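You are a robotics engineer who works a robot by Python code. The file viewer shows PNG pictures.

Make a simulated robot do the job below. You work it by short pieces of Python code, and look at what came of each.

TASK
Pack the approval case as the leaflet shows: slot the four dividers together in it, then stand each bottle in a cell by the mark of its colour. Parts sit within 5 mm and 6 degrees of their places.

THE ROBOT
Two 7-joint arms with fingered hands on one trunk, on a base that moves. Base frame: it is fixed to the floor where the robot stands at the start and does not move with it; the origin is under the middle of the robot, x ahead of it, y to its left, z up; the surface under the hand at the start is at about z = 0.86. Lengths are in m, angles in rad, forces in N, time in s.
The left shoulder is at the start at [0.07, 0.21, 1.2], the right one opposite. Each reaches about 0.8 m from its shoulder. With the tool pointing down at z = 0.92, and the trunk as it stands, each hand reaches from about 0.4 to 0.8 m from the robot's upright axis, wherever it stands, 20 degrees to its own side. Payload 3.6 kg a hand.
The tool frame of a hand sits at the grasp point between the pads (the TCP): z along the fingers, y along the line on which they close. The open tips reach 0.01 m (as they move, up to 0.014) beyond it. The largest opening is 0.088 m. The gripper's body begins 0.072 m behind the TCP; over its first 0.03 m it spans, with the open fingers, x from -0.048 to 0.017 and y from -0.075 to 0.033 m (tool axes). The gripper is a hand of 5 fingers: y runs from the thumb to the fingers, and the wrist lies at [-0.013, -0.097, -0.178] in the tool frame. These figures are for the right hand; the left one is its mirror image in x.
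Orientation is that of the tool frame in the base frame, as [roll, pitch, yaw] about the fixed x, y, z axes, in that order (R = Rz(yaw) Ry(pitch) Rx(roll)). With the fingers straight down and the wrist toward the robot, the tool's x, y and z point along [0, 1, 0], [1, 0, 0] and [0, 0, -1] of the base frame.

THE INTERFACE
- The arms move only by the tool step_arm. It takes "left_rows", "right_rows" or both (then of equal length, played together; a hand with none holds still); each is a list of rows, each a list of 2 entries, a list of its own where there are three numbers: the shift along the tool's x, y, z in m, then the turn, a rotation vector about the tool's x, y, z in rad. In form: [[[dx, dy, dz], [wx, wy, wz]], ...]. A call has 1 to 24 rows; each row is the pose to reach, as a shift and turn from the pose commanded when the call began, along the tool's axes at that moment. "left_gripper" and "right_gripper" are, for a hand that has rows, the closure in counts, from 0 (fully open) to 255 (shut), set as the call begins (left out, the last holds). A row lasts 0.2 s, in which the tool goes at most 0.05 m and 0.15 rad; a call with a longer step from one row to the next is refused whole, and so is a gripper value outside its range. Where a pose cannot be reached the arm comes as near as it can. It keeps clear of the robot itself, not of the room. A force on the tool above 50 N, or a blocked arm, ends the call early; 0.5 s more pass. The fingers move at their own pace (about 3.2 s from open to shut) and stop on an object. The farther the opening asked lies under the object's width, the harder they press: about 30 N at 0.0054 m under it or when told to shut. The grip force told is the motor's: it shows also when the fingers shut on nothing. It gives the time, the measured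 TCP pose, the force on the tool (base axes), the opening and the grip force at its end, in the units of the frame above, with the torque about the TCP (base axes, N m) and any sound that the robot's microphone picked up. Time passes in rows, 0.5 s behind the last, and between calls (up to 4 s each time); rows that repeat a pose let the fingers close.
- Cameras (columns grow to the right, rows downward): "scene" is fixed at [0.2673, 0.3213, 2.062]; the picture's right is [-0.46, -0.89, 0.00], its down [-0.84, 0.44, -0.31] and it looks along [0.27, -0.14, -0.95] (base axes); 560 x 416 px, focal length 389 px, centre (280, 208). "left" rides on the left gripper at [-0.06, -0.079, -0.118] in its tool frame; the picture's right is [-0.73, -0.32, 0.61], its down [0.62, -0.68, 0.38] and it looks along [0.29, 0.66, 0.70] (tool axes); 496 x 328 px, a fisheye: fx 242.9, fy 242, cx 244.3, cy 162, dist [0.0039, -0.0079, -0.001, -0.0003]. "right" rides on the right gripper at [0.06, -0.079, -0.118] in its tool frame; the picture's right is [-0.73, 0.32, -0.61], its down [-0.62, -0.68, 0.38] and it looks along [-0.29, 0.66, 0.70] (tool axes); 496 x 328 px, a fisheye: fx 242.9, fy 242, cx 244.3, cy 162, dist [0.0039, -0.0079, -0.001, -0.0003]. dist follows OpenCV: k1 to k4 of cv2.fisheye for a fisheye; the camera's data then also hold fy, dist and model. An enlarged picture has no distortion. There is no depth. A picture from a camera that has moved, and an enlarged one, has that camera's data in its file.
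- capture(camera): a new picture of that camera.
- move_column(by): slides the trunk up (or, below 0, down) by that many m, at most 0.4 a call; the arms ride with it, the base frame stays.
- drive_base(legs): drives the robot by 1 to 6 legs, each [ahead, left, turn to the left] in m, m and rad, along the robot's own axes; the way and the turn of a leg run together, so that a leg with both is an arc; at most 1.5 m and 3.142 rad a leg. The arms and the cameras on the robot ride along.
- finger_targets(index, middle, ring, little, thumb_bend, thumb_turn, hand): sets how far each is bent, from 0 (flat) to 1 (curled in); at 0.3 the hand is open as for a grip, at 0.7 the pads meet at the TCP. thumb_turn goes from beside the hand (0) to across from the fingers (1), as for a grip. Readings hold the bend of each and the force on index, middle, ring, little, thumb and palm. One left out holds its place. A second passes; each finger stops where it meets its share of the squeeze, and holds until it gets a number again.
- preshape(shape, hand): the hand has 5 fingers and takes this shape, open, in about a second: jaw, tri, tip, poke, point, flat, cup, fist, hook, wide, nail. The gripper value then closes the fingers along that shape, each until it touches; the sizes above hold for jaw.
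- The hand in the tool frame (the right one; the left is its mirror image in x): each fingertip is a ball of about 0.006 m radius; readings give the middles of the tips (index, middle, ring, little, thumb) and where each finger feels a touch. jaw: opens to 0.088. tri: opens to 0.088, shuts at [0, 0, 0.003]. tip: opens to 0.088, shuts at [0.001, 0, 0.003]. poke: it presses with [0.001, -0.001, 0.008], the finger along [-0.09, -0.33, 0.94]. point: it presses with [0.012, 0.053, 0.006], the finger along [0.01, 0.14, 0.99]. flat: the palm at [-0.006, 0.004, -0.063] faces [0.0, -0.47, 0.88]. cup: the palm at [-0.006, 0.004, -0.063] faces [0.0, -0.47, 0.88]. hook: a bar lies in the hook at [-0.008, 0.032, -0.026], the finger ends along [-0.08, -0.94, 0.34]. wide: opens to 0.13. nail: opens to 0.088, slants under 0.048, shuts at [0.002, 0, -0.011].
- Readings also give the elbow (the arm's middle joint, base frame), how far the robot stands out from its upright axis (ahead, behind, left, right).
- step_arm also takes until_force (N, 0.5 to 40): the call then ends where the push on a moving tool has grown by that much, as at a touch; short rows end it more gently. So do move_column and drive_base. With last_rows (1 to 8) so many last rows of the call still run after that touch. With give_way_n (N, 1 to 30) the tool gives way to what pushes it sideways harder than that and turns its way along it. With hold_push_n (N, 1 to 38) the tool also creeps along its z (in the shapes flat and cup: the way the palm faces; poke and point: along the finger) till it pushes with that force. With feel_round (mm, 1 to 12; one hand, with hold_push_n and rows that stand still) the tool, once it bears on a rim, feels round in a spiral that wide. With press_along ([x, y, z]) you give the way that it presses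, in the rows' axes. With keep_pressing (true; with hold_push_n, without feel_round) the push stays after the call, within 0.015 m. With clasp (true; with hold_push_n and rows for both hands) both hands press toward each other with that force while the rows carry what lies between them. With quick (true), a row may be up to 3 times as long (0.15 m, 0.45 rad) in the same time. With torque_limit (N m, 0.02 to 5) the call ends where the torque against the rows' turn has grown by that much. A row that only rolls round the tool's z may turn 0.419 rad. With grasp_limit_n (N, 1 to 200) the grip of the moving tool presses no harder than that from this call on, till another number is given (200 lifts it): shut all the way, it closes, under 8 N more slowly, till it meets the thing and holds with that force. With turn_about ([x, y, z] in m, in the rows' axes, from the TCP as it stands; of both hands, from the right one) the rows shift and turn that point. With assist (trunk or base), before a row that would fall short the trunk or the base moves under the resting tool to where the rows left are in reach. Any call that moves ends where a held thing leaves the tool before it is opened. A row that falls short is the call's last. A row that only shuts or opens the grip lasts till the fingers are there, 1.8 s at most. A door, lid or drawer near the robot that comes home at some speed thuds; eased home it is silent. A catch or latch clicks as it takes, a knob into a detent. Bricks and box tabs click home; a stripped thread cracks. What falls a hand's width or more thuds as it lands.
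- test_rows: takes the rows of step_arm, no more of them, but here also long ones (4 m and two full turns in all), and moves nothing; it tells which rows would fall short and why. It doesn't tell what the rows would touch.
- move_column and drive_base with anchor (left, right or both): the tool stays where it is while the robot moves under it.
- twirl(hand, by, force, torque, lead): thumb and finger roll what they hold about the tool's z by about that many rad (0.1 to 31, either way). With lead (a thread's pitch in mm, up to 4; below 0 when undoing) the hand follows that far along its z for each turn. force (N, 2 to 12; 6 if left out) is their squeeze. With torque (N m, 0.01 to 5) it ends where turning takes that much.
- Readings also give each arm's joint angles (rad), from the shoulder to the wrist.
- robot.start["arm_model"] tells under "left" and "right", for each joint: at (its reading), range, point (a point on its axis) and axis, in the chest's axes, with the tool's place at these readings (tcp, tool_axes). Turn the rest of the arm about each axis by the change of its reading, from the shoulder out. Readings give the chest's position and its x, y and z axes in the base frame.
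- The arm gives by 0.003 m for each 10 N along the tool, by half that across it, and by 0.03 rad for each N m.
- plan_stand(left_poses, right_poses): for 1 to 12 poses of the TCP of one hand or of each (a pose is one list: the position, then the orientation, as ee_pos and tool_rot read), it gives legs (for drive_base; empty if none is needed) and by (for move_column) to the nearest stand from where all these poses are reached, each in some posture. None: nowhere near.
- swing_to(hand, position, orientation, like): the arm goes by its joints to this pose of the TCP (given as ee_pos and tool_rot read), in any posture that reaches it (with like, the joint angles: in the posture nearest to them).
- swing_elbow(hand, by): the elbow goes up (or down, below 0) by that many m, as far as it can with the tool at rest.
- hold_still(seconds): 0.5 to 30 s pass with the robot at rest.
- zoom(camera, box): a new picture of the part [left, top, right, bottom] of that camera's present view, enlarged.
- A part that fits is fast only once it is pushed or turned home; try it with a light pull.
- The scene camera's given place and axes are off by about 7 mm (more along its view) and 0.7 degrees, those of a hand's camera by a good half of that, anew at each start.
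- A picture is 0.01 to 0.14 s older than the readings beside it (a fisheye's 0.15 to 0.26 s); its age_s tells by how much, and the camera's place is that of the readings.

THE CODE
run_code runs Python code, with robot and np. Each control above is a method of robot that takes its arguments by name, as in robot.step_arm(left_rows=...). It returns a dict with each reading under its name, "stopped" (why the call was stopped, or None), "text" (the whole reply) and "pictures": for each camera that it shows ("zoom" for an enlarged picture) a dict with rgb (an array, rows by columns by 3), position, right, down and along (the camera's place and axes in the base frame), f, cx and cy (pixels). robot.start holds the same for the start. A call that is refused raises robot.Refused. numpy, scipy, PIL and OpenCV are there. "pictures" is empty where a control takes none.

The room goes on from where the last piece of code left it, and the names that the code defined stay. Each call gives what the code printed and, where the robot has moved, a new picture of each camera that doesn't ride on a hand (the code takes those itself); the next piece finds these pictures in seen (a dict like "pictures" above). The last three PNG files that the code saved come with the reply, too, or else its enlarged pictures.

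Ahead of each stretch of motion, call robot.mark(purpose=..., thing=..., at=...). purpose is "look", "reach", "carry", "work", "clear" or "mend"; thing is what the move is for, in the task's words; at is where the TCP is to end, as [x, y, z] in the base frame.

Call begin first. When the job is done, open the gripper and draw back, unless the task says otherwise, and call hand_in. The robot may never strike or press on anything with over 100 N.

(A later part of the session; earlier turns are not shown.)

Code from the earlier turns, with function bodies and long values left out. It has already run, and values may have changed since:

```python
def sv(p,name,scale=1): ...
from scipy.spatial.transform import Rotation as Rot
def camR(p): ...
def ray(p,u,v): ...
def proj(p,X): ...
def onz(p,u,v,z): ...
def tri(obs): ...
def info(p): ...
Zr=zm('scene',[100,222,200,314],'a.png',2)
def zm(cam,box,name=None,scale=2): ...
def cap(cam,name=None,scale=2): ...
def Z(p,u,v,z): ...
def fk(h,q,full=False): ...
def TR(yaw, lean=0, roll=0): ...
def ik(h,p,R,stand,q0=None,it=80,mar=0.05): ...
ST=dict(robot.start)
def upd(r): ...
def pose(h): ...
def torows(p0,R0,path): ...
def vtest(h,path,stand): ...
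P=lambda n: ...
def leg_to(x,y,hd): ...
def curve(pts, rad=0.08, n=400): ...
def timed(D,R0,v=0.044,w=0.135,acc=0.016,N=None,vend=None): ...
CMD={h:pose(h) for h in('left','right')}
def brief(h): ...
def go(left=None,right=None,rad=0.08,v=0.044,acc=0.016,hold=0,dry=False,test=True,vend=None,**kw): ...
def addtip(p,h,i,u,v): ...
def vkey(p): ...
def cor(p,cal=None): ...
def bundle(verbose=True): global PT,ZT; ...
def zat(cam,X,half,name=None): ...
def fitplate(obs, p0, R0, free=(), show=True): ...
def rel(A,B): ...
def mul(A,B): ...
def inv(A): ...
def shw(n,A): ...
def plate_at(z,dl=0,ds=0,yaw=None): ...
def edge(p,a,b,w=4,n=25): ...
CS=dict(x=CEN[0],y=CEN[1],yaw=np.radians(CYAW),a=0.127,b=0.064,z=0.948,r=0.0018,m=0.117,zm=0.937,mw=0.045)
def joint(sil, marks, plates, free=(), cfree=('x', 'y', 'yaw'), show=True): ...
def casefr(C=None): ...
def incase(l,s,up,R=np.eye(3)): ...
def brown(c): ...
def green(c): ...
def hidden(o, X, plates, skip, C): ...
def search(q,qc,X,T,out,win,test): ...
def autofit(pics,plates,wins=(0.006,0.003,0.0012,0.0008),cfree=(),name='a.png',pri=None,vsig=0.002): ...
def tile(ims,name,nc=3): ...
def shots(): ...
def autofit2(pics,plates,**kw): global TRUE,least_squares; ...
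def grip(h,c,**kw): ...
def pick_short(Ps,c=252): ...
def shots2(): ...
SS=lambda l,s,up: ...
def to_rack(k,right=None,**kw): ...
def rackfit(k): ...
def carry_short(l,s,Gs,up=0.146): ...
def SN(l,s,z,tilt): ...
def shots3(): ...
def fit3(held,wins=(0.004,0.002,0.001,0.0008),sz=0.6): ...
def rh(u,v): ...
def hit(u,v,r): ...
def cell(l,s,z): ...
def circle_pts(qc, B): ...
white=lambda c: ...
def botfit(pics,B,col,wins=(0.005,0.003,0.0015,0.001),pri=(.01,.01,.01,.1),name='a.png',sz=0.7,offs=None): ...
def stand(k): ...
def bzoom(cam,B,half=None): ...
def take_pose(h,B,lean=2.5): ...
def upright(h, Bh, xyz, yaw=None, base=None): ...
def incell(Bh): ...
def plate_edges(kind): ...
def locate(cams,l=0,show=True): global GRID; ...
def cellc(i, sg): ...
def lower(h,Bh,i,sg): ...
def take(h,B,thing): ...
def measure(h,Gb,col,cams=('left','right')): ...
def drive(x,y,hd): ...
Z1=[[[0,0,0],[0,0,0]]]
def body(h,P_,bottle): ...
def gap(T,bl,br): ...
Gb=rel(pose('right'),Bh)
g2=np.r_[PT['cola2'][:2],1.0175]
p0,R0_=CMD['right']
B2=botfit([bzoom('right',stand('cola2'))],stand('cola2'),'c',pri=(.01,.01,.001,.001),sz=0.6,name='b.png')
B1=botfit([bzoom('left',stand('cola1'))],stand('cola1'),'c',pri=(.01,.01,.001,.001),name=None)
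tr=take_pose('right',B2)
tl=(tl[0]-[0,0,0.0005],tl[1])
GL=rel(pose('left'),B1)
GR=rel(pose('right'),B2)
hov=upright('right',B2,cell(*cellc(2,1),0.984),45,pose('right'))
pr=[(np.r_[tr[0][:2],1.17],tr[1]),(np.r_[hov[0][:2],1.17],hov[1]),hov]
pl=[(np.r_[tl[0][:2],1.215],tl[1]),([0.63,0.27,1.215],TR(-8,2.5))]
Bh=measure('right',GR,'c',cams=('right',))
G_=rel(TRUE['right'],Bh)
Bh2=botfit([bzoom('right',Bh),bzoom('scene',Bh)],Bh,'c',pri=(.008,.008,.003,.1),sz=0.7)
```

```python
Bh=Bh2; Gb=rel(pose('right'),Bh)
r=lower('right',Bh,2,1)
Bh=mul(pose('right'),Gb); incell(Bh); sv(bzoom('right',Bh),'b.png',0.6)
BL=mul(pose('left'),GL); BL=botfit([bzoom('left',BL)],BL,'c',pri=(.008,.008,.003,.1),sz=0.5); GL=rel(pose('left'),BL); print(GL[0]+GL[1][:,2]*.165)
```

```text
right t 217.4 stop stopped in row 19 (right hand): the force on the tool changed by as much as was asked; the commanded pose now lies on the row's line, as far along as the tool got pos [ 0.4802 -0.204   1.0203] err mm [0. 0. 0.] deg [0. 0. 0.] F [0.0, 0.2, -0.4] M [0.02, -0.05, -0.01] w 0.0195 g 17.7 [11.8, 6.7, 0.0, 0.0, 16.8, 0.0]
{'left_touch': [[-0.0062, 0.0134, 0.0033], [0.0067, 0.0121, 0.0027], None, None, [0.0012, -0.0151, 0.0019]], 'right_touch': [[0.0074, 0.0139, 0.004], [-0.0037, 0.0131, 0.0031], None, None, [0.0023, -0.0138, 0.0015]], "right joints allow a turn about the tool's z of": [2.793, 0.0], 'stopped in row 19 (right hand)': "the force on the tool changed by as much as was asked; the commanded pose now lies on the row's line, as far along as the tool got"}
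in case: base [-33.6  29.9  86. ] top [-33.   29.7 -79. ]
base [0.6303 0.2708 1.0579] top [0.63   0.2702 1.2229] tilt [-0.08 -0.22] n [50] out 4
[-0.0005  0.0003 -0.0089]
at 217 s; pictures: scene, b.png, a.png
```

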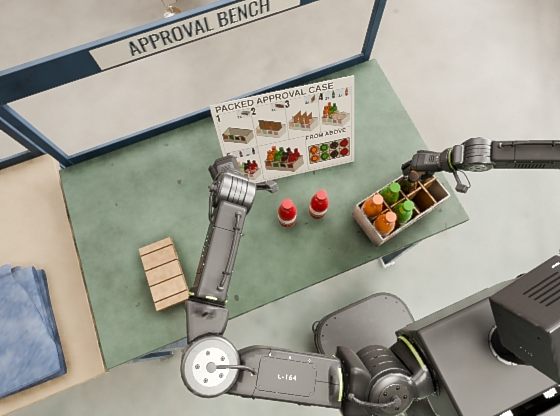

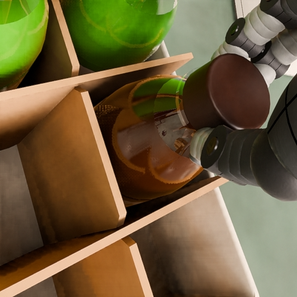

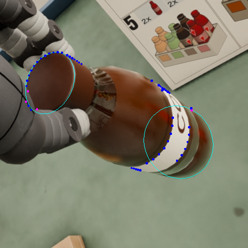

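```python
robot.mark(purpose='clear',thing='cola bottle',at=[0.47,-0.45,1.10])
r=grip('right',125); p0,R0_=CMD['right']
BL=mul(pose('left'),GL); hov=upright('left',BL,cell(*cellc(2,-1),0.984),-45,pose('left'))
pl=[([0.56,0.08,1.215],TR(-24,2.5)),([0.49,-0.07,1.215],TR(-36,2.5)),(np.r_[hov[0][:2],1.215],hov[1]),hov]
pr=[(np.r_[p0[:2],1.095],R0_),([0.47,-0.45,1.10],TR(45))]
T=go(left=pl,right=pr,rad=[0.04,0.15,0.025],acc=0.012,vend=0.009,dry=True); print('gap',gap(T,True,False)); assert gap(T,True,False)>0.15
go(left=pl+[(hov[0]-[0,0,0.12],hov[1])],right=pr,rad=[0.04,0.15,0.025,0.01],dry=True)
robot.mark(purpose='carry',thing='cola bottle',at=list(hov[0]-[0,0,0.12]))
r=go(left=pl,right=pr,rad=[0.04,0.15,0.025],acc=0.012,vend=0.009); print(ST['left_fingertips'])
Bh=measure('left',GL,'c'); print(cellc(2,-1)); G_=rel(TRUE['left'],Bh); print(G_[0]+G_[1][:,2]*.165)
```

```text
right t 219.2 stop None pos [ 0.4801 -0.2041  1.0205] err mm [-0.1 -0.1  0.2] deg [0. 0. 0.] F [0.2, 0.0, -0.2] M [0.0, -0.01, -0.01] w 0.0455 g 0.1 [0.1, 0.1, 0.0, 0.0, 0.0, 0.0]
rows 17 ok
gap 0.2033548580958629
rows 19 ok
left t 224.2 stop None pos [ 0.4179 -0.2091  1.1382] err mm [-0.  -1.2 -1.9] deg [0.13 0.04 0.04] F [-0.7, 0.1, -2.5] M [0.0, -0.03, 0.0] w 0.0186 g 17.6 [9.3, 8.7, 0.0, 0.1, 16.4, 0.0]
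right t 224.2 stop None pos [ 0.4727 -0.4484  1.0978] err mm [ 2.7  1.6 -2.2] deg [0.43 0.22 0.1 ] F [0.0, -0.3, -1.2] M [0.01, -0.01, 0.02] w 0.0453 g 0.1 [0.1, 0.2, 0.1, 0.1, 0.0, 0.0]
{'left_touch': [[-0.0074, 0.013, 0.0027], [0.0053, 0.0124, 0.004], None, None, [-0.0001, -0.0167, 0.0027]], "left joints allow a turn about the tool's z of": [1.92, -0.873], "right joints allow a turn about the tool's z of": [1.92, -0.698]}
[[-0.0083, 0.0148, 0.004], [0.0065, 0.015, 0.0034], [0.0214, -0.0053, -0.055], [0.0318, -0.004, -0.0596], [0.0002, -0.0191, 0.0025]]
n {-4: 51, -3: 11, -2: 105, -1: 46, 0: 101, 1: 69, 2: 108, 3: 87} out 27 [('left', array([-1.2, -3.6, -0.6,  2.5, -5.8,  0.3])), ('right', array([-0.8, -0.6, -1.2,  0.3, -1.3, -0.3]))] {'x': -0.1, 'y': -0.0, 'yaw': -0.4}
L top [ -0.5   0.4 -23.9] rot [-0.11  0.11  0.05] low corners [array([124.2,   0.7,  85.9]), array([-124.8,    0.5,   86.3])]
S top [ 62.1   0.9 -24.1] rot [-0.01 -0.12  1.7 ] low corners [array([60. , 62.4, 85.8]), array([ 63.7, -60.6,  85.9])]
S top [ -0.8   0.5 -24.1] rot [-0.09 -0.29 -0.93] low corners [array([-0.4, 62.2, 85.8]), array([ -2.4, -60.8,  86. ])]
S top [-63.9   0.6 -24.1] rot [ 0.01 -0.13 -0.03] low corners [array([-64.1,  62.1,  85.9]), array([-64.1, -60.9,  85.8])]
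base [ 0.4181 -0.2064  0.9808] top [ 0.4166 -0.2102  1.1457] tilt [-0.52 -1.34] n [44, 50] out 15
in case: base [-30.8 -30.7 -31.4] top [ -34.5  -32.5 -196.4]
(np.float64(-0.03261745671555141), np.float64(-0.03167335978547798))
[ 0.001  -0.0018 -0.0076]
at 224 s; pictures: scene, a.png
```

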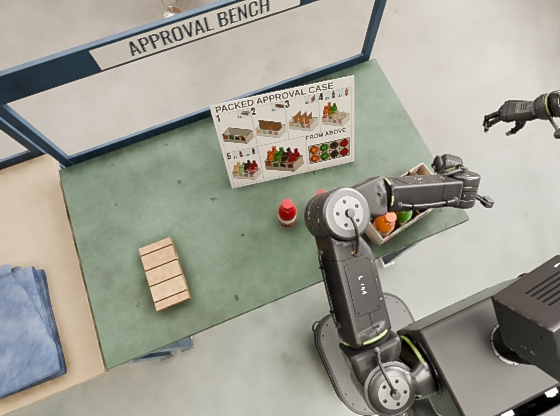

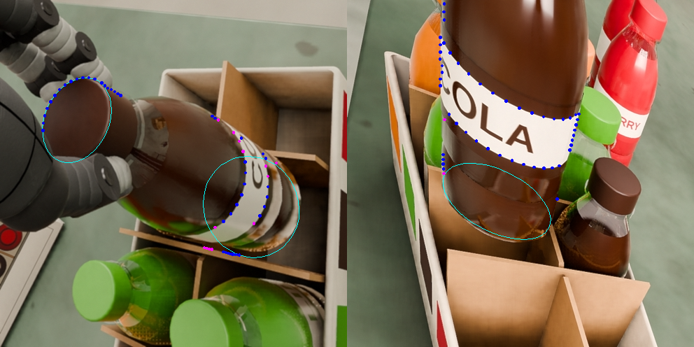

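```python
_cp=circle_pts
def circle_pts(qc,B): return [p for p in _cp(qc,B) if p[3]!='body']
Bh=botfit([bzoom('left',Bh),bzoom('right',Bh)],Bh,'c',pri=(.008,.008,.003,.1),sz=0.6); incell(Bh)
assert np.linalg.norm(Bh[0][:2]-cell(*cellc(2,-1),0)[:2])<0.005
Gb=rel(pose('left'),Bh)
r=lower('left',Bh,2,-1)
Bh=mul(pose('left'),Gb); incell(Bh); sv(bzoom('right',Bh),'b.png',0.6)
```

```text
base [ 0.4176 -0.2098  0.9814] top [ 0.4162 -0.2097  1.1464] tilt [-0.47  0.05] n [43, 41] out 1
in case: base [-34.2 -31.5 -32. ] top [ -33.9  -32.8 -197. ]
left t 230.1 stop stopped in row 18 (left hand): the force on the tool changed by as much as was asked; the commanded pose now lies on the row's line, as far along as the tool got pos [ 0.418  -0.2064  1.0197] err mm [0. 0. 0.] deg [0. 0. 0.] F [0.4, 0.1, -1.2] M [0.02, -0.02, -0.02] w 0.0197 g 18.0 [10.4, 8.9, 0.0, 0.0, 16.6, 0.0]
{'left_touch': [[-0.006, 0.0132, 0.0037], [0.0062, 0.012, 0.003], None, None, [0.0003, -0.0147, 0.0025]], "left joints allow a turn about the tool's z of": [0.698, -0.873], 'stopped in row 18 (left hand)': "the force on the tool changed by as much as was asked; the commanded pose now lies on the row's line, as far along as the tool got"}
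in case: base [-31.2 -31.4  86.5] top [-31.3 -32.5 -78.5]
at 230 s; pictures: scene, a.png, b.png
```

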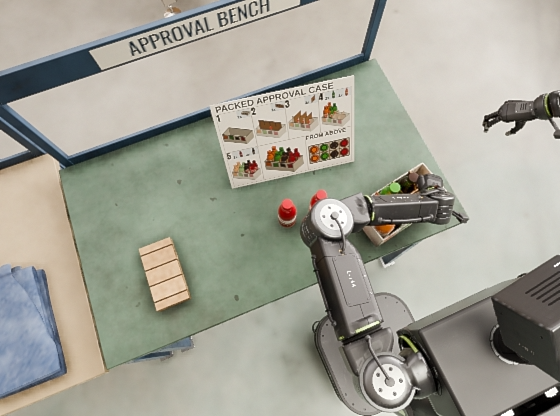

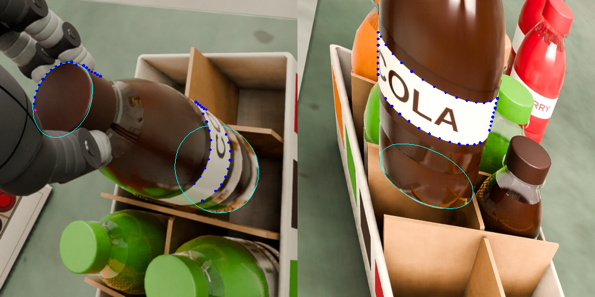

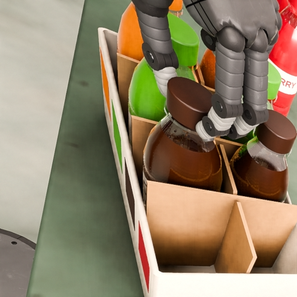

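```python
def to_bottle(k,yaw,thing,prev):
    robot.mark(purpose='clear',thing=prev,at=list(CMD['left'][0]+[0,0,0.08]))
    grip('left',125); p0,R0_=CMD['left']; g=np.r_[PT[k][:2],1.0175]
    robot.mark(purpose='reach',thing=thing,at=list(g))
    go(left=[(np.r_[p0[:2],1.095],R0_),(g+[0,0,0.078],TR(yaw)),(g+[0,0,0.035],TR(yaw))],rad=[0.035,0.035],left_gripper=100)
    return botfit([bzoom('left',stand(k))],stand(k),'r',pri=(.01,.01,.001,.001),sz=0.6)
B=to_bottle('red2',-38,'red bottle','cola bottle')
```

```text
left t 231.9 stop None pos [ 0.418  -0.2064  1.0194] err mm [ 0.   0.  -0.3] deg [0. 0. 0.] F [0.1, 0.4, 0.1] M [0.0, -0.02, 0.02] w 0.0453 g 0.1 [0.0, 0.0, 0.0, 0.1, 0.0, 0.1]
left t 234.8 stop None pos [0.5555 0.0567 1.0529] err mm [ 0.4 -0.3  0.4] deg [-0.19  0.03 -0.32] F [0.0, 0.5, -0.6] M [0.01, -0.02, 0.0] w 0.0526 g 0.0 [0.0, 0.0, 0.0, 0.1, 0.0, 0.0]
{"left joints allow a turn about the tool's z of": [1.745, -2.269]}
base [0.5561 0.0574 0.8581] top [0.5561 0.0574 1.0231] tilt [0. 0.] n [59] out 1
at 235 s; pictures: scene, a.png
```

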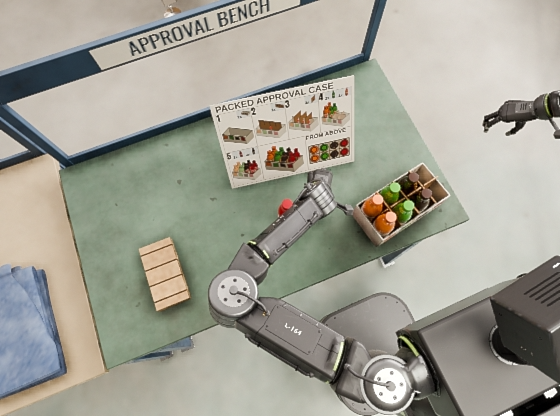

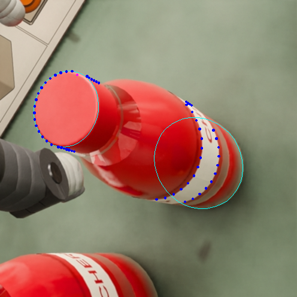

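```python
def carry_red(B,sg):
    Gb=take('left',B,'red bottle')
    hov=upright('left',B,cell(*cellc(3,sg),0.984),-48,pose('left')); p0,R0_=CMD['left']
    path=[(np.r_[p0[:2],1.215],R0_),(np.r_[hov[0][:2],1.215],hov[1]),hov]
    go(left=path+[(hov[0]-[0,0,0.12],hov[1])],rad=[0.06,0.025,0.01],dry=True)
    robot.mark(purpose='carry',thing='red bottle',at=list(hov[0]-[0,0,0.12]))
    go(left=path,rad=[0.06,0.025],acc=0.009,vend=0.008); print(ST['left_fingertips'])
    Bh=measure('left',Gb,'r'); print(cellc(3,sg)); return Bh
Bh=carry_red(B,1)
```

```text
left t 236.0 stop None pos [0.555  0.0588 1.0161] err mm [-0.7  1.1 -0.7] deg [ 0.06  0.17 -0.2 ] F [0.0, -0.1, 0.0] M [0.03, -0.01, -0.02] w 0.0386 g 0.0 [0.0, 0.0, 0.0, 0.0, 0.1, 0.0]
{"left joints allow a turn about the tool's z of": [0.349, -2.443]}
left t 237.7 stop None pos [0.5549 0.0588 1.016 ] err mm [-0.8  1.1 -0.8] deg [ 0.02  0.21 -0.2 ] F [-0.7, 0.9, 0.4] M [0.01, 0.02, 0.01] w 0.0202 g 18.1 [8.4, 8.5, 0.0, 0.0, 16.5, 0.1]
[[-0.0074, 0.016, 0.0028], [0.0065, 0.017, 0.0028], [0.0213, -0.0066, -0.0518], [0.0304, -0.0071, -0.056], [-0.0005, -0.018, 0.0015]]
rows 19 ok
left t 241.9 stop None pos [ 0.484  -0.2631  1.1407] err mm [-1.7 -0.1 -1.2] deg [-0.37  0.06 -0.34] F [0.7, -0.9, -3.4] M [0.01, 0.01, -0.02] w 0.02 g 17.5 [8.9, 7.9, 0.1, 0.0, 16.6, 0.0]
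{'left_touch': [[-0.0061, 0.0124, 0.0036], [0.0071, 0.0133, 0.0028], None, None, [0.0002, -0.0156, 0.002]], "left joints allow a turn about the tool's z of": [1.396, -0.873]}
[[-0.0074, 0.016, 0.0028], [0.0077, 0.0158, 0.0029], [0.0214, -0.0042, -0.0554], [0.031, -0.005, -0.0588], [-0.0009, -0.0176, 0.0026]]
n {-4: 50, -3: 10, -2: 102, -1: 23, 0: 211, 1: 60, 2: 181, 3: 193} out 67 [('left', array([-1.5,  0.2, -0. ,  0.2, -4.6,  0.6])), ('right', array([ 0.2,  0.1, -0.1, -3.2,  1.2,  1. ]))] {'x': -0.1, 'y': 0.1, 'yaw': 1.8}
L top [ -0.5   1.  -23.3] rot [-0.07 -0.23  0.16] low corners [array([123.6,   1.5,  87.2]), array([-125.4,    0.8,   86.2])]
S top [ 61.9   1.1 -24. ] rot [0.04 0.03 1.83] low corners [array([60. , 62.5, 86.1]), array([ 63.9, -60.4,  86. ])]
S top [ -1.2   0.9 -24.1] rot [ 0.05  0.12 -0.5 ] low corners [array([-0.5, 62.3, 86. ]), array([ -1.5, -60.7,  85.9])]
S top [-63.8  -0.8 -24.2] rot [ 0.12 -0.09  0.15] low corners [array([-64.2,  60.5,  86. ]), array([-63.9, -62.5,  85.7])]
base [ 0.4866 -0.2639  0.9849] top [ 0.4837 -0.2647  1.1499] tilt [-1.01 -0.26] n [51, 33] out 0
in case: base [-94.8  31.9 -35.6] top [ -95.2   29.  -200.5]
(np.float64(-0.09531183264437053), np.float64(0.032207499966787304))
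at 242 s; pictures: scene, a.png
```

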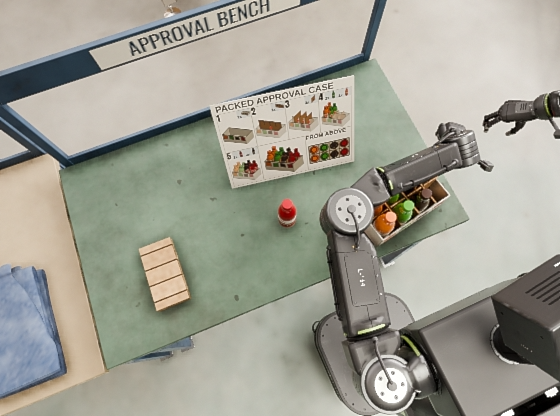

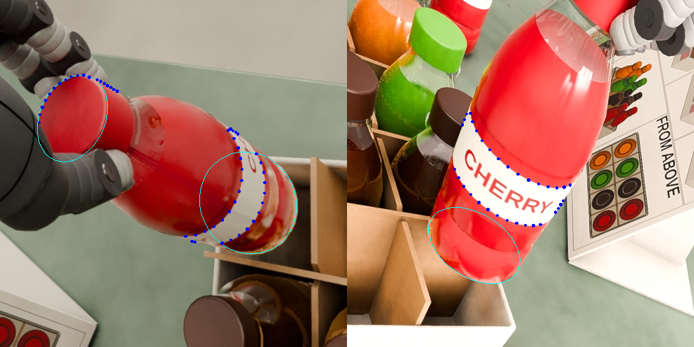

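```python
Gb=rel(pose('left'),Bh)
r=lower('left',Bh,3,1)
Bh=mul(pose('left'),Gb); incell(Bh); sv(bzoom('right',Bh),'b.png',0.6)
assert Bh[0][2]<0.8662
B=to_bottle('red1',-25,'red bottle','red bottle')
```

```text
left t 248.1 stop stopped in row 19 (left hand): the force on the tool changed by as much as was asked; the commanded pose now lies on the row's line, as far along as the tool got pos [ 0.4886 -0.263   1.0207] err mm [0. 0. 0.] deg [0. 0. 0.] F [0.4, -0.7, -0.7] M [-0.01, 0.02, 0.0] w 0.0198 g 17.6 [8.4, 8.3, 0.0, 0.1, 16.1, 0.1]
{'left_touch': [[-0.006, 0.0128, 0.0033], [0.0057, 0.0133, 0.0035], None, None, [0.0002, -0.0156, 0.003]], "left joints allow a turn about the tool's z of": [1.222, -0.873], 'stopped in row 19 (left hand)': "the force on the tool changed by as much as was asked; the commanded pose now lies on the row's line, as far along as the tool got"}
in case: base [-94.6  34.   84.5] top [-95.6  33.7 -80.5]
left t 249.8 stop None pos [ 0.4885 -0.263   1.0191] err mm [-0.1  0.  -1.6] deg [0. 0. 0.] F [-0.5, 0.2, 0.0] M [0.01, 0.01, -0.02] w 0.0447 g 0.1 [0.0, 0.0, 0.0, 0.1, 0.0, 0.0]
left t 253.5 stop None pos [0.575  0.1566 1.0516] err mm [-1.6  0.8 -0.9] deg [-0.01 -0.03  0.09] F [-0.5, -0.9, 0.2] M [0.03, 0.02, -0.01] w 0.0539 g 0.3 [0.1, 0.1, 0.0, 0.0, 0.1, 0.0]
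{"left joints allow a turn about the tool's z of": [1.745, -2.094]}
base [0.5776 0.1563 0.8596] top [0.5776 0.1564 1.0246] tilt [0.01 0.  ] n [64] out 0
at 253 s; pictures: scene, b.png, a.png
```

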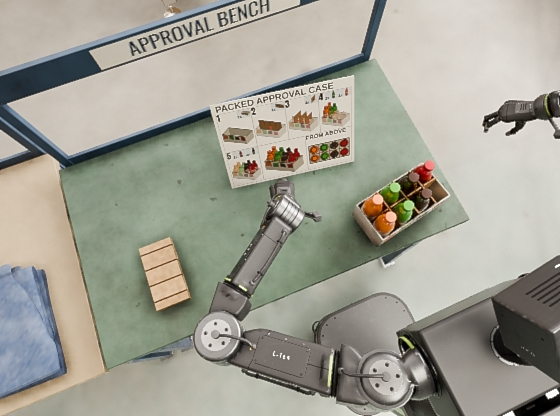

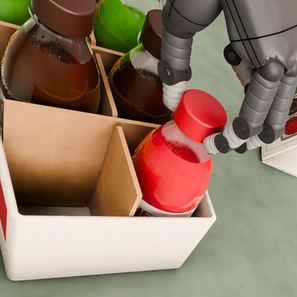

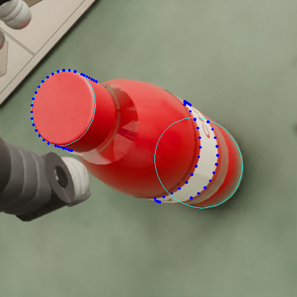

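```python
Bh=carry_red(B,-1)
```

```text
left t 254.5 stop None pos [0.5776 0.1561 1.0181] err mm [-1.5  0.5  0. ] deg [-0.1   0.05  0.15] F [-0.3, 0.4, 0.4] M [0.02, 0.01, 0.05] w 0.0352 g 0.1 [0.0, 0.0, 0.0, 0.0, 0.4, 0.1]
{'left_touch': [None, None, None, None, [0.0013, -0.0165, 0.0025]], "left joints allow a turn about the tool's z of": [1.92, -2.269]}
left t 256.5 stop None pos [0.5777 0.156  1.0179] err mm [-1.4  0.4 -0.2] deg [-0.03  0.08  0.09] F [0.5, -0.2, -0.3] M [0.0, 0.01, -0.03] w 0.0204 g 13.9 [6.3, 6.3, 0.1, 0.0, 12.3, 0.0]
[[-0.0087, 0.0118, 0.0023], [0.0074, 0.0127, 0.0023], [0.0212, -0.0061, -0.0518], [0.0302, -0.0065, -0.0569], [0.0005, -0.0216, 0.0023]]
rows 21 ok
left t 261.1 stop None pos [ 0.4236 -0.2697  1.1407] err mm [ 0.2  1.2 -1.6] deg [0.09 0.09 0.23] F [-0.8, 0.6, -3.1] M [-0.03, 0.03, 0.03] w 0.0171 g 18.1 [8.3, 9.3, 0.0, 0.0, 17.3, 0.1]
{'left_touch': [[-0.0058, 0.009, 0.0029], [0.0077, 0.0101, 0.003], None, None, [0.0004, -0.0176, 0.0017]], "left joints allow a turn about the tool's z of": [1.571, -0.698]}
[[-0.0067, 0.0125, 0.0038], [0.0085, 0.0128, 0.0036], [0.0216, -0.0027, -0.0558], [0.0315, -0.0033, -0.0589], [0.001, -0.0219, 0.0017]]
n {-4: 29, -3: 8, -2: 103, -1: 26, 0: 49, 1: 32, 2: 136, 3: 144} out 49 [('left', array([-1.5,  0.4,  0.7,  1.1, -3. , -3.8])), ('right', array([-0.4, -0.5, -0.8, -0.8, -0.7,  1.1]))] {'x': 0.0, 'y': 0.1, 'yaw': 0.2}
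L top [ -0.6   0.8 -24. ] rot [-0.05 -0.02  0.12] low corners [array([123.8,   1.2,  86.1]), array([-125.2,    0.7,   86. ])]
S top [ 61.7   1.1 -24. ] rot [0.12 0.03 2.04] low corners [array([59.6, 62.3, 86.1]), array([ 63.9, -60.6,  85.9])]
S top [ -1.4   0.7 -23.9] rot [ 0.27 -0.2  -0.42] low corners [array([-1.4, 61.7, 86.4]), array([ -2.3, -61.3,  85.8])]
S top [-64.   -0.8 -24.5] rot [-0.23 -0.13  0.24] low corners [array([-64.5,  61.1,  85.3]), array([-64. , -61.9,  85.8])]
base [ 0.4245 -0.2691  0.9838] top [ 0.4229 -0.2673  1.1487] tilt [-0.56  0.62] n [46, 36] out 0
in case: base [-94.  -30.4 -34.4] top [ -92.1  -31.8 -199.4]
(np.float64(-0.09529967291373523), np.float64(-0.03153188998096888))
at 261 s; pictures: scene, a.png
```

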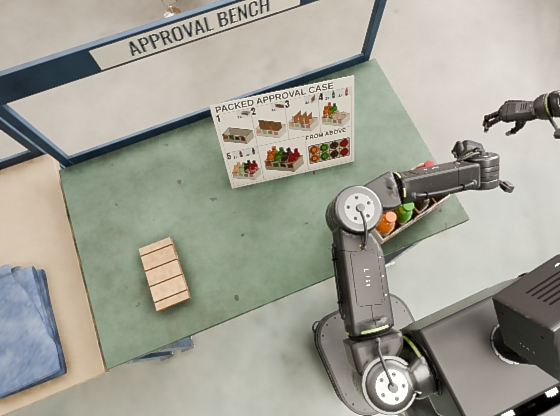

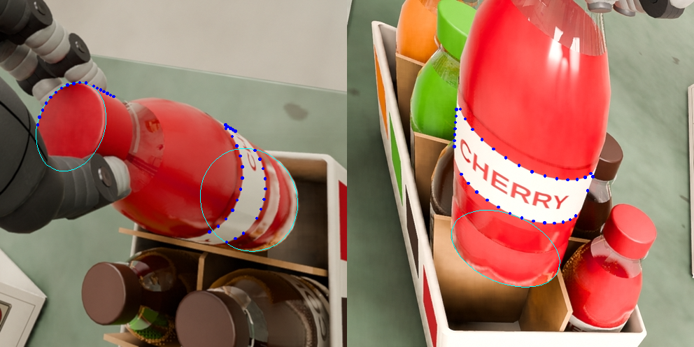

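```python
Gb=rel(pose('left'),Bh)
r=lower('left',Bh,3,-1)
Bh=mul(pose('left'),Gb); incell(Bh)
assert Bh[0][2]<0.8662
robot.mark(purpose='clear',thing='red bottle',at=[0.47,0.17,1.15])
grip('left',125); p0,R0_=CMD['left']
r=go(left=[(np.r_[p0[:2],1.125],R0_),([0.47,0.17,1.15],TR(-60))],rad=0.05,left_gripper=40)
SF=zm('scene',[348,153,456,250],'a.png'); tile([cap('left'),cap('right')],'b.png')
```

```text
left t 267.0 stop stopped in row 19 (left hand): the force on the tool changed by as much as was asked; the commanded pose now lies on the row's line, as far along as the tool got pos [ 0.4248 -0.274   1.0216] err mm [0. 0. 0.] deg [0. 0. 0.] F [-0.5, -0.8, -2.3] M [-0.01, -0.01, -0.03] w 0.0175 g 17.8 [9.2, 8.9, 0.0, 0.0, 17.3, 0.1]
{'left_touch': [[-0.0061, 0.0088, 0.0021], [0.0075, 0.01, 0.0034], None, None, [-0.0001, -0.0186, 0.0029]], "left joints allow a turn about the tool's z of": [1.571, -0.524], 'stopped in row 19 (left hand)': "the force on the tool changed by as much as was asked; the commanded pose now lies on the row's line, as far along as the tool got"}
in case: base [-97.6 -31.2  84.7] top [-96.5 -31.  -80.3]
left t 268.9 stop None pos [ 0.4231 -0.2746  1.0217] err mm [-1.7 -0.6  0.1] deg [-0.   -0.08  0.  ] F [1.1, 0.4, 0.9] M [0.03, 0.04, 0.02] w 0.0453 g 0.0 [0.0, 0.0, 0.0, 0.0, 0.1, 0.0]
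left t 273.0 stop None pos [0.4689 0.1704 1.1504] err mm [-1.1  0.4  0.4] deg [ 0.34 -0.07  0.14] F [0.2, -0.7, 0.1] M [0.0, 0.03, 0.0] w 0.0762 g 0.0 [0.1, 0.0, 0.1, 0.0, 0.0, 0.1]
{"left joints allow a turn about the tool's z of": [1.571, -2.618]}
at 273 s; pictures: scene, a.png, b.png
```

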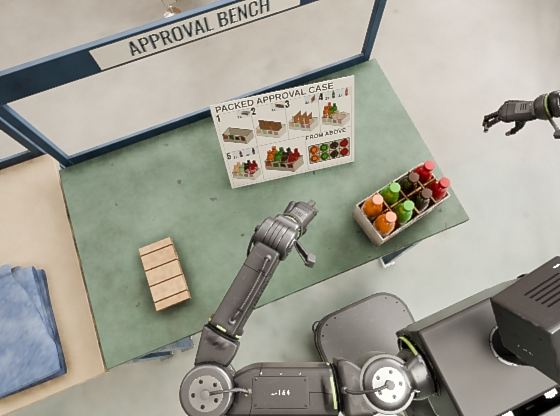

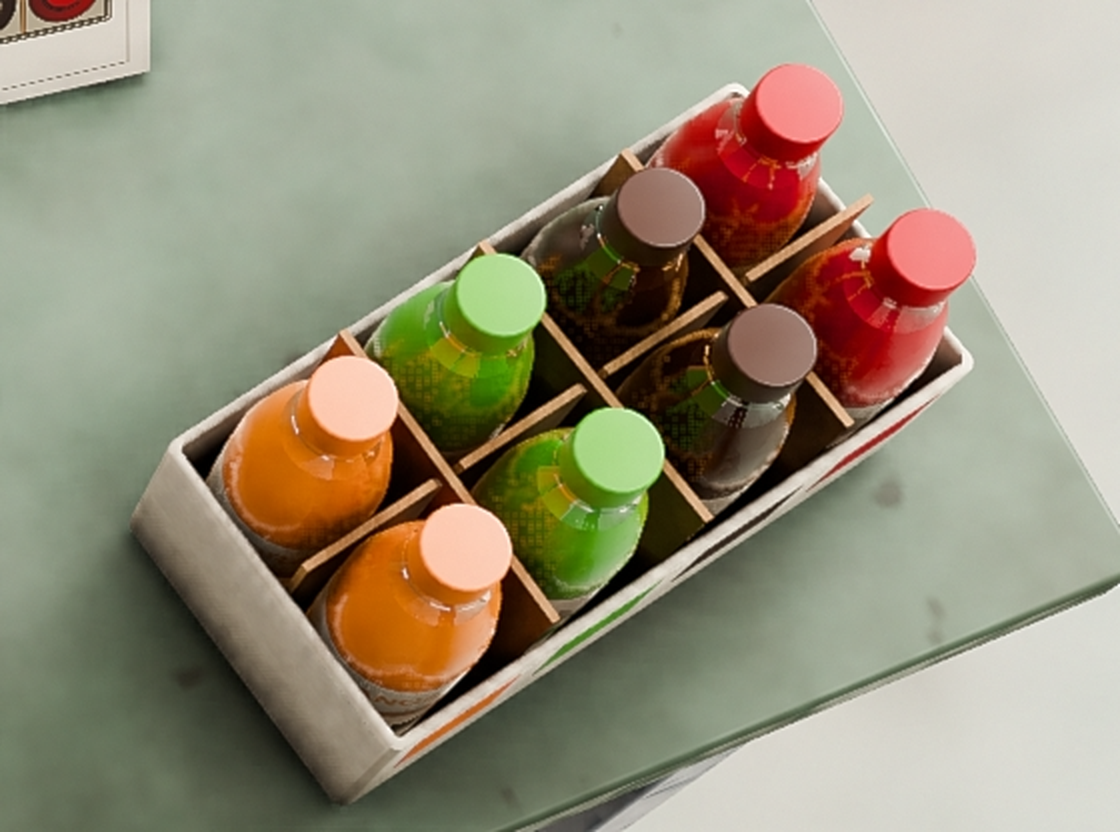

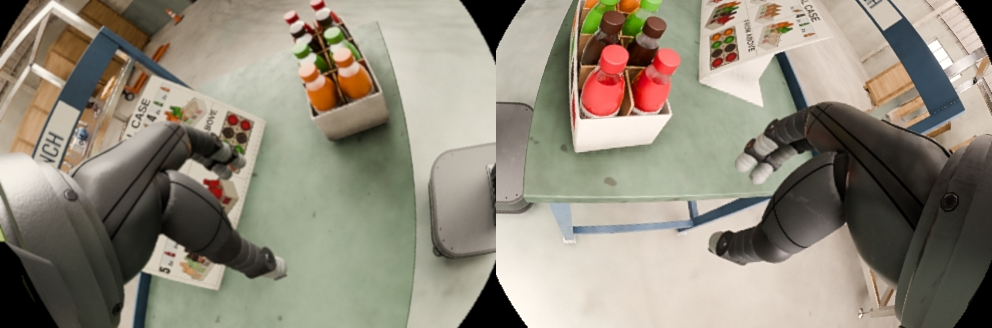

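```python
locate(['left','right','scene'],show=False)
print('case moved',np.round((np.array([CS['x'],CS['y']])-[0.4459,-0.1718])*1000,1),round(np.degrees(CS['yaw']-0.0958),2))
caps={(0,1):(352,398),(0,-1):(466,547),(1,1):(501,295),(1,-1):(618,450),(2,1):(661,207),(2,-1):(772,345),(3,1):(799,103),(3,-1):(931,250)}
for (i,sg),(u,v) in caps.items():
    l0=0.0945-0.063*i; X=Z(SF,u,v,1.028); Q=rel(casefr(),(X,np.eye(3)))[0]
    print(i,sg,'cap offset mm',np.round((Q[:2]-[l0,sg*0.0315])*1000,1))
    B0=(np.r_[X[:2],0.8632],np.eye(3))
    Bf=botfit([SF,bzoom('left',B0,14),bzoom('right',B0,20)],B0,'ogcr'[i],wins=(0.002,0.0015,0.001),pri=(.003,.003,.005,.01),name=None)
a=zm('scene',[100,222,200,314]); print('rack',Z(a,621,802,0.887)); tile([a,Zr,zm('right',[60,0,200,150])],'a.png')
```

```text
n {-4: 27, -3: 43, -2: 103, -1: 60, 0: 185, 1: 78, 2: 101, 3: 98} out 83 [('left', array([-1.8, -0.4,  1.3,  0.8, -2.6,  0.2])), ('right', array([ 0.2,  0.9, -0.4, -5. ,  1.7,  0.7]))] {'x': 0.2, 'y': -0.1, 'yaw': -2.3}
L top [ -0.7   0.7 -24.1] rot [ 0.15 -0.09 -0.01] low corners [array([123.7,   0.4,  86. ]), array([-125.3,    0.4,   85.7])]
S top [ 62.1  -0.7 -24. ] rot [0.04 0.05 1.66] low corners [array([60.4, 60.7, 86. ]), array([ 64. , -62.2,  86. ])]
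S top [ -1.3  -0.5 -24.1] rot [ 0.01  0.1  -0.5 ] low corners [array([-0.5, 61. , 86. ]), array([ -1.6, -62. ,  85.9])]
S top [-63.9  -0.6 -24.2] rot [ 0.07  0.06 -0.06] low corners [array([-63.7,  60.7,  85.9]), array([-63.9, -62.3,  85.7])]
case moved [-0.1 -0.9] -0.04
0 1 cap offset mm [0.5 0.2]
base [ 0.4684 -0.0751  0.8636] top [ 0.4682 -0.0754  1.0286] tilt [-0.07 -0.12] n [15, 19, 1] out 7
0 -1 cap offset mm [0.9 2.4]
base [ 0.4078 -0.0806  0.863 ] top [ 0.4077 -0.0806  1.028 ] tilt [-0.02  0.01] n [11, 14, 0] out 11
1 1 cap offset mm [0.3 2.1]
base [ 0.476  -0.1376  0.8639] top [ 0.4762 -0.1375  1.0289] tilt [0.07 0.05] n [14, 8, 30] out 7
1 -1 cap offset mm [2.2 1.5]
base [ 0.4129 -0.1408  0.8633] top [ 0.413  -0.1404  1.0283] tilt [0.05 0.14] n [9, 7, 23] out 9
2 1 cap offset mm [-0.8 -2.2]
base [ 0.4779 -0.2017  0.8639] top [ 0.4778 -0.2016  1.0289] tilt [-0.04  0.02] n [17, 14, 26] out 7
2 -1 cap offset mm [-0.   2.5]
base [ 0.4199 -0.2064  0.8641] top [ 0.4197 -0.2064  1.0291] tilt [-0.05  0.02] n [10, 14, 26] out 9
3 1 cap offset mm [-0.5  2. ]
base [ 0.4879 -0.264   0.8641] top [ 0.488  -0.2638  1.0291] tilt [0.06 0.08] n [18, 14, 37] out 0
3 -1 cap offset mm [-2.5 -0.2]
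base [ 0.4238 -0.2718  0.8639] top [ 0.4235 -0.2718  1.0289] tilt [-0.1   0.01] n [34, 14, 26] out 7
rack [0.5027 0.6295 0.887 ]
at 273 s; pictures: a.png
```

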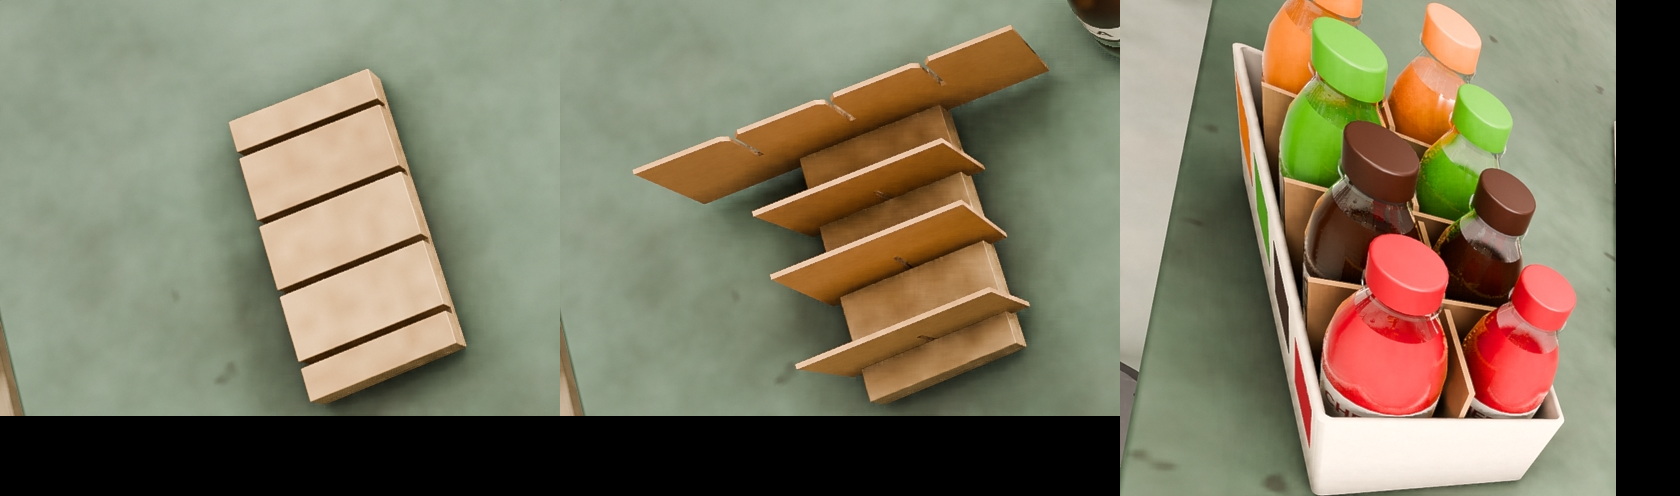

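Request:
hand_in()

```text
Handed in.
```

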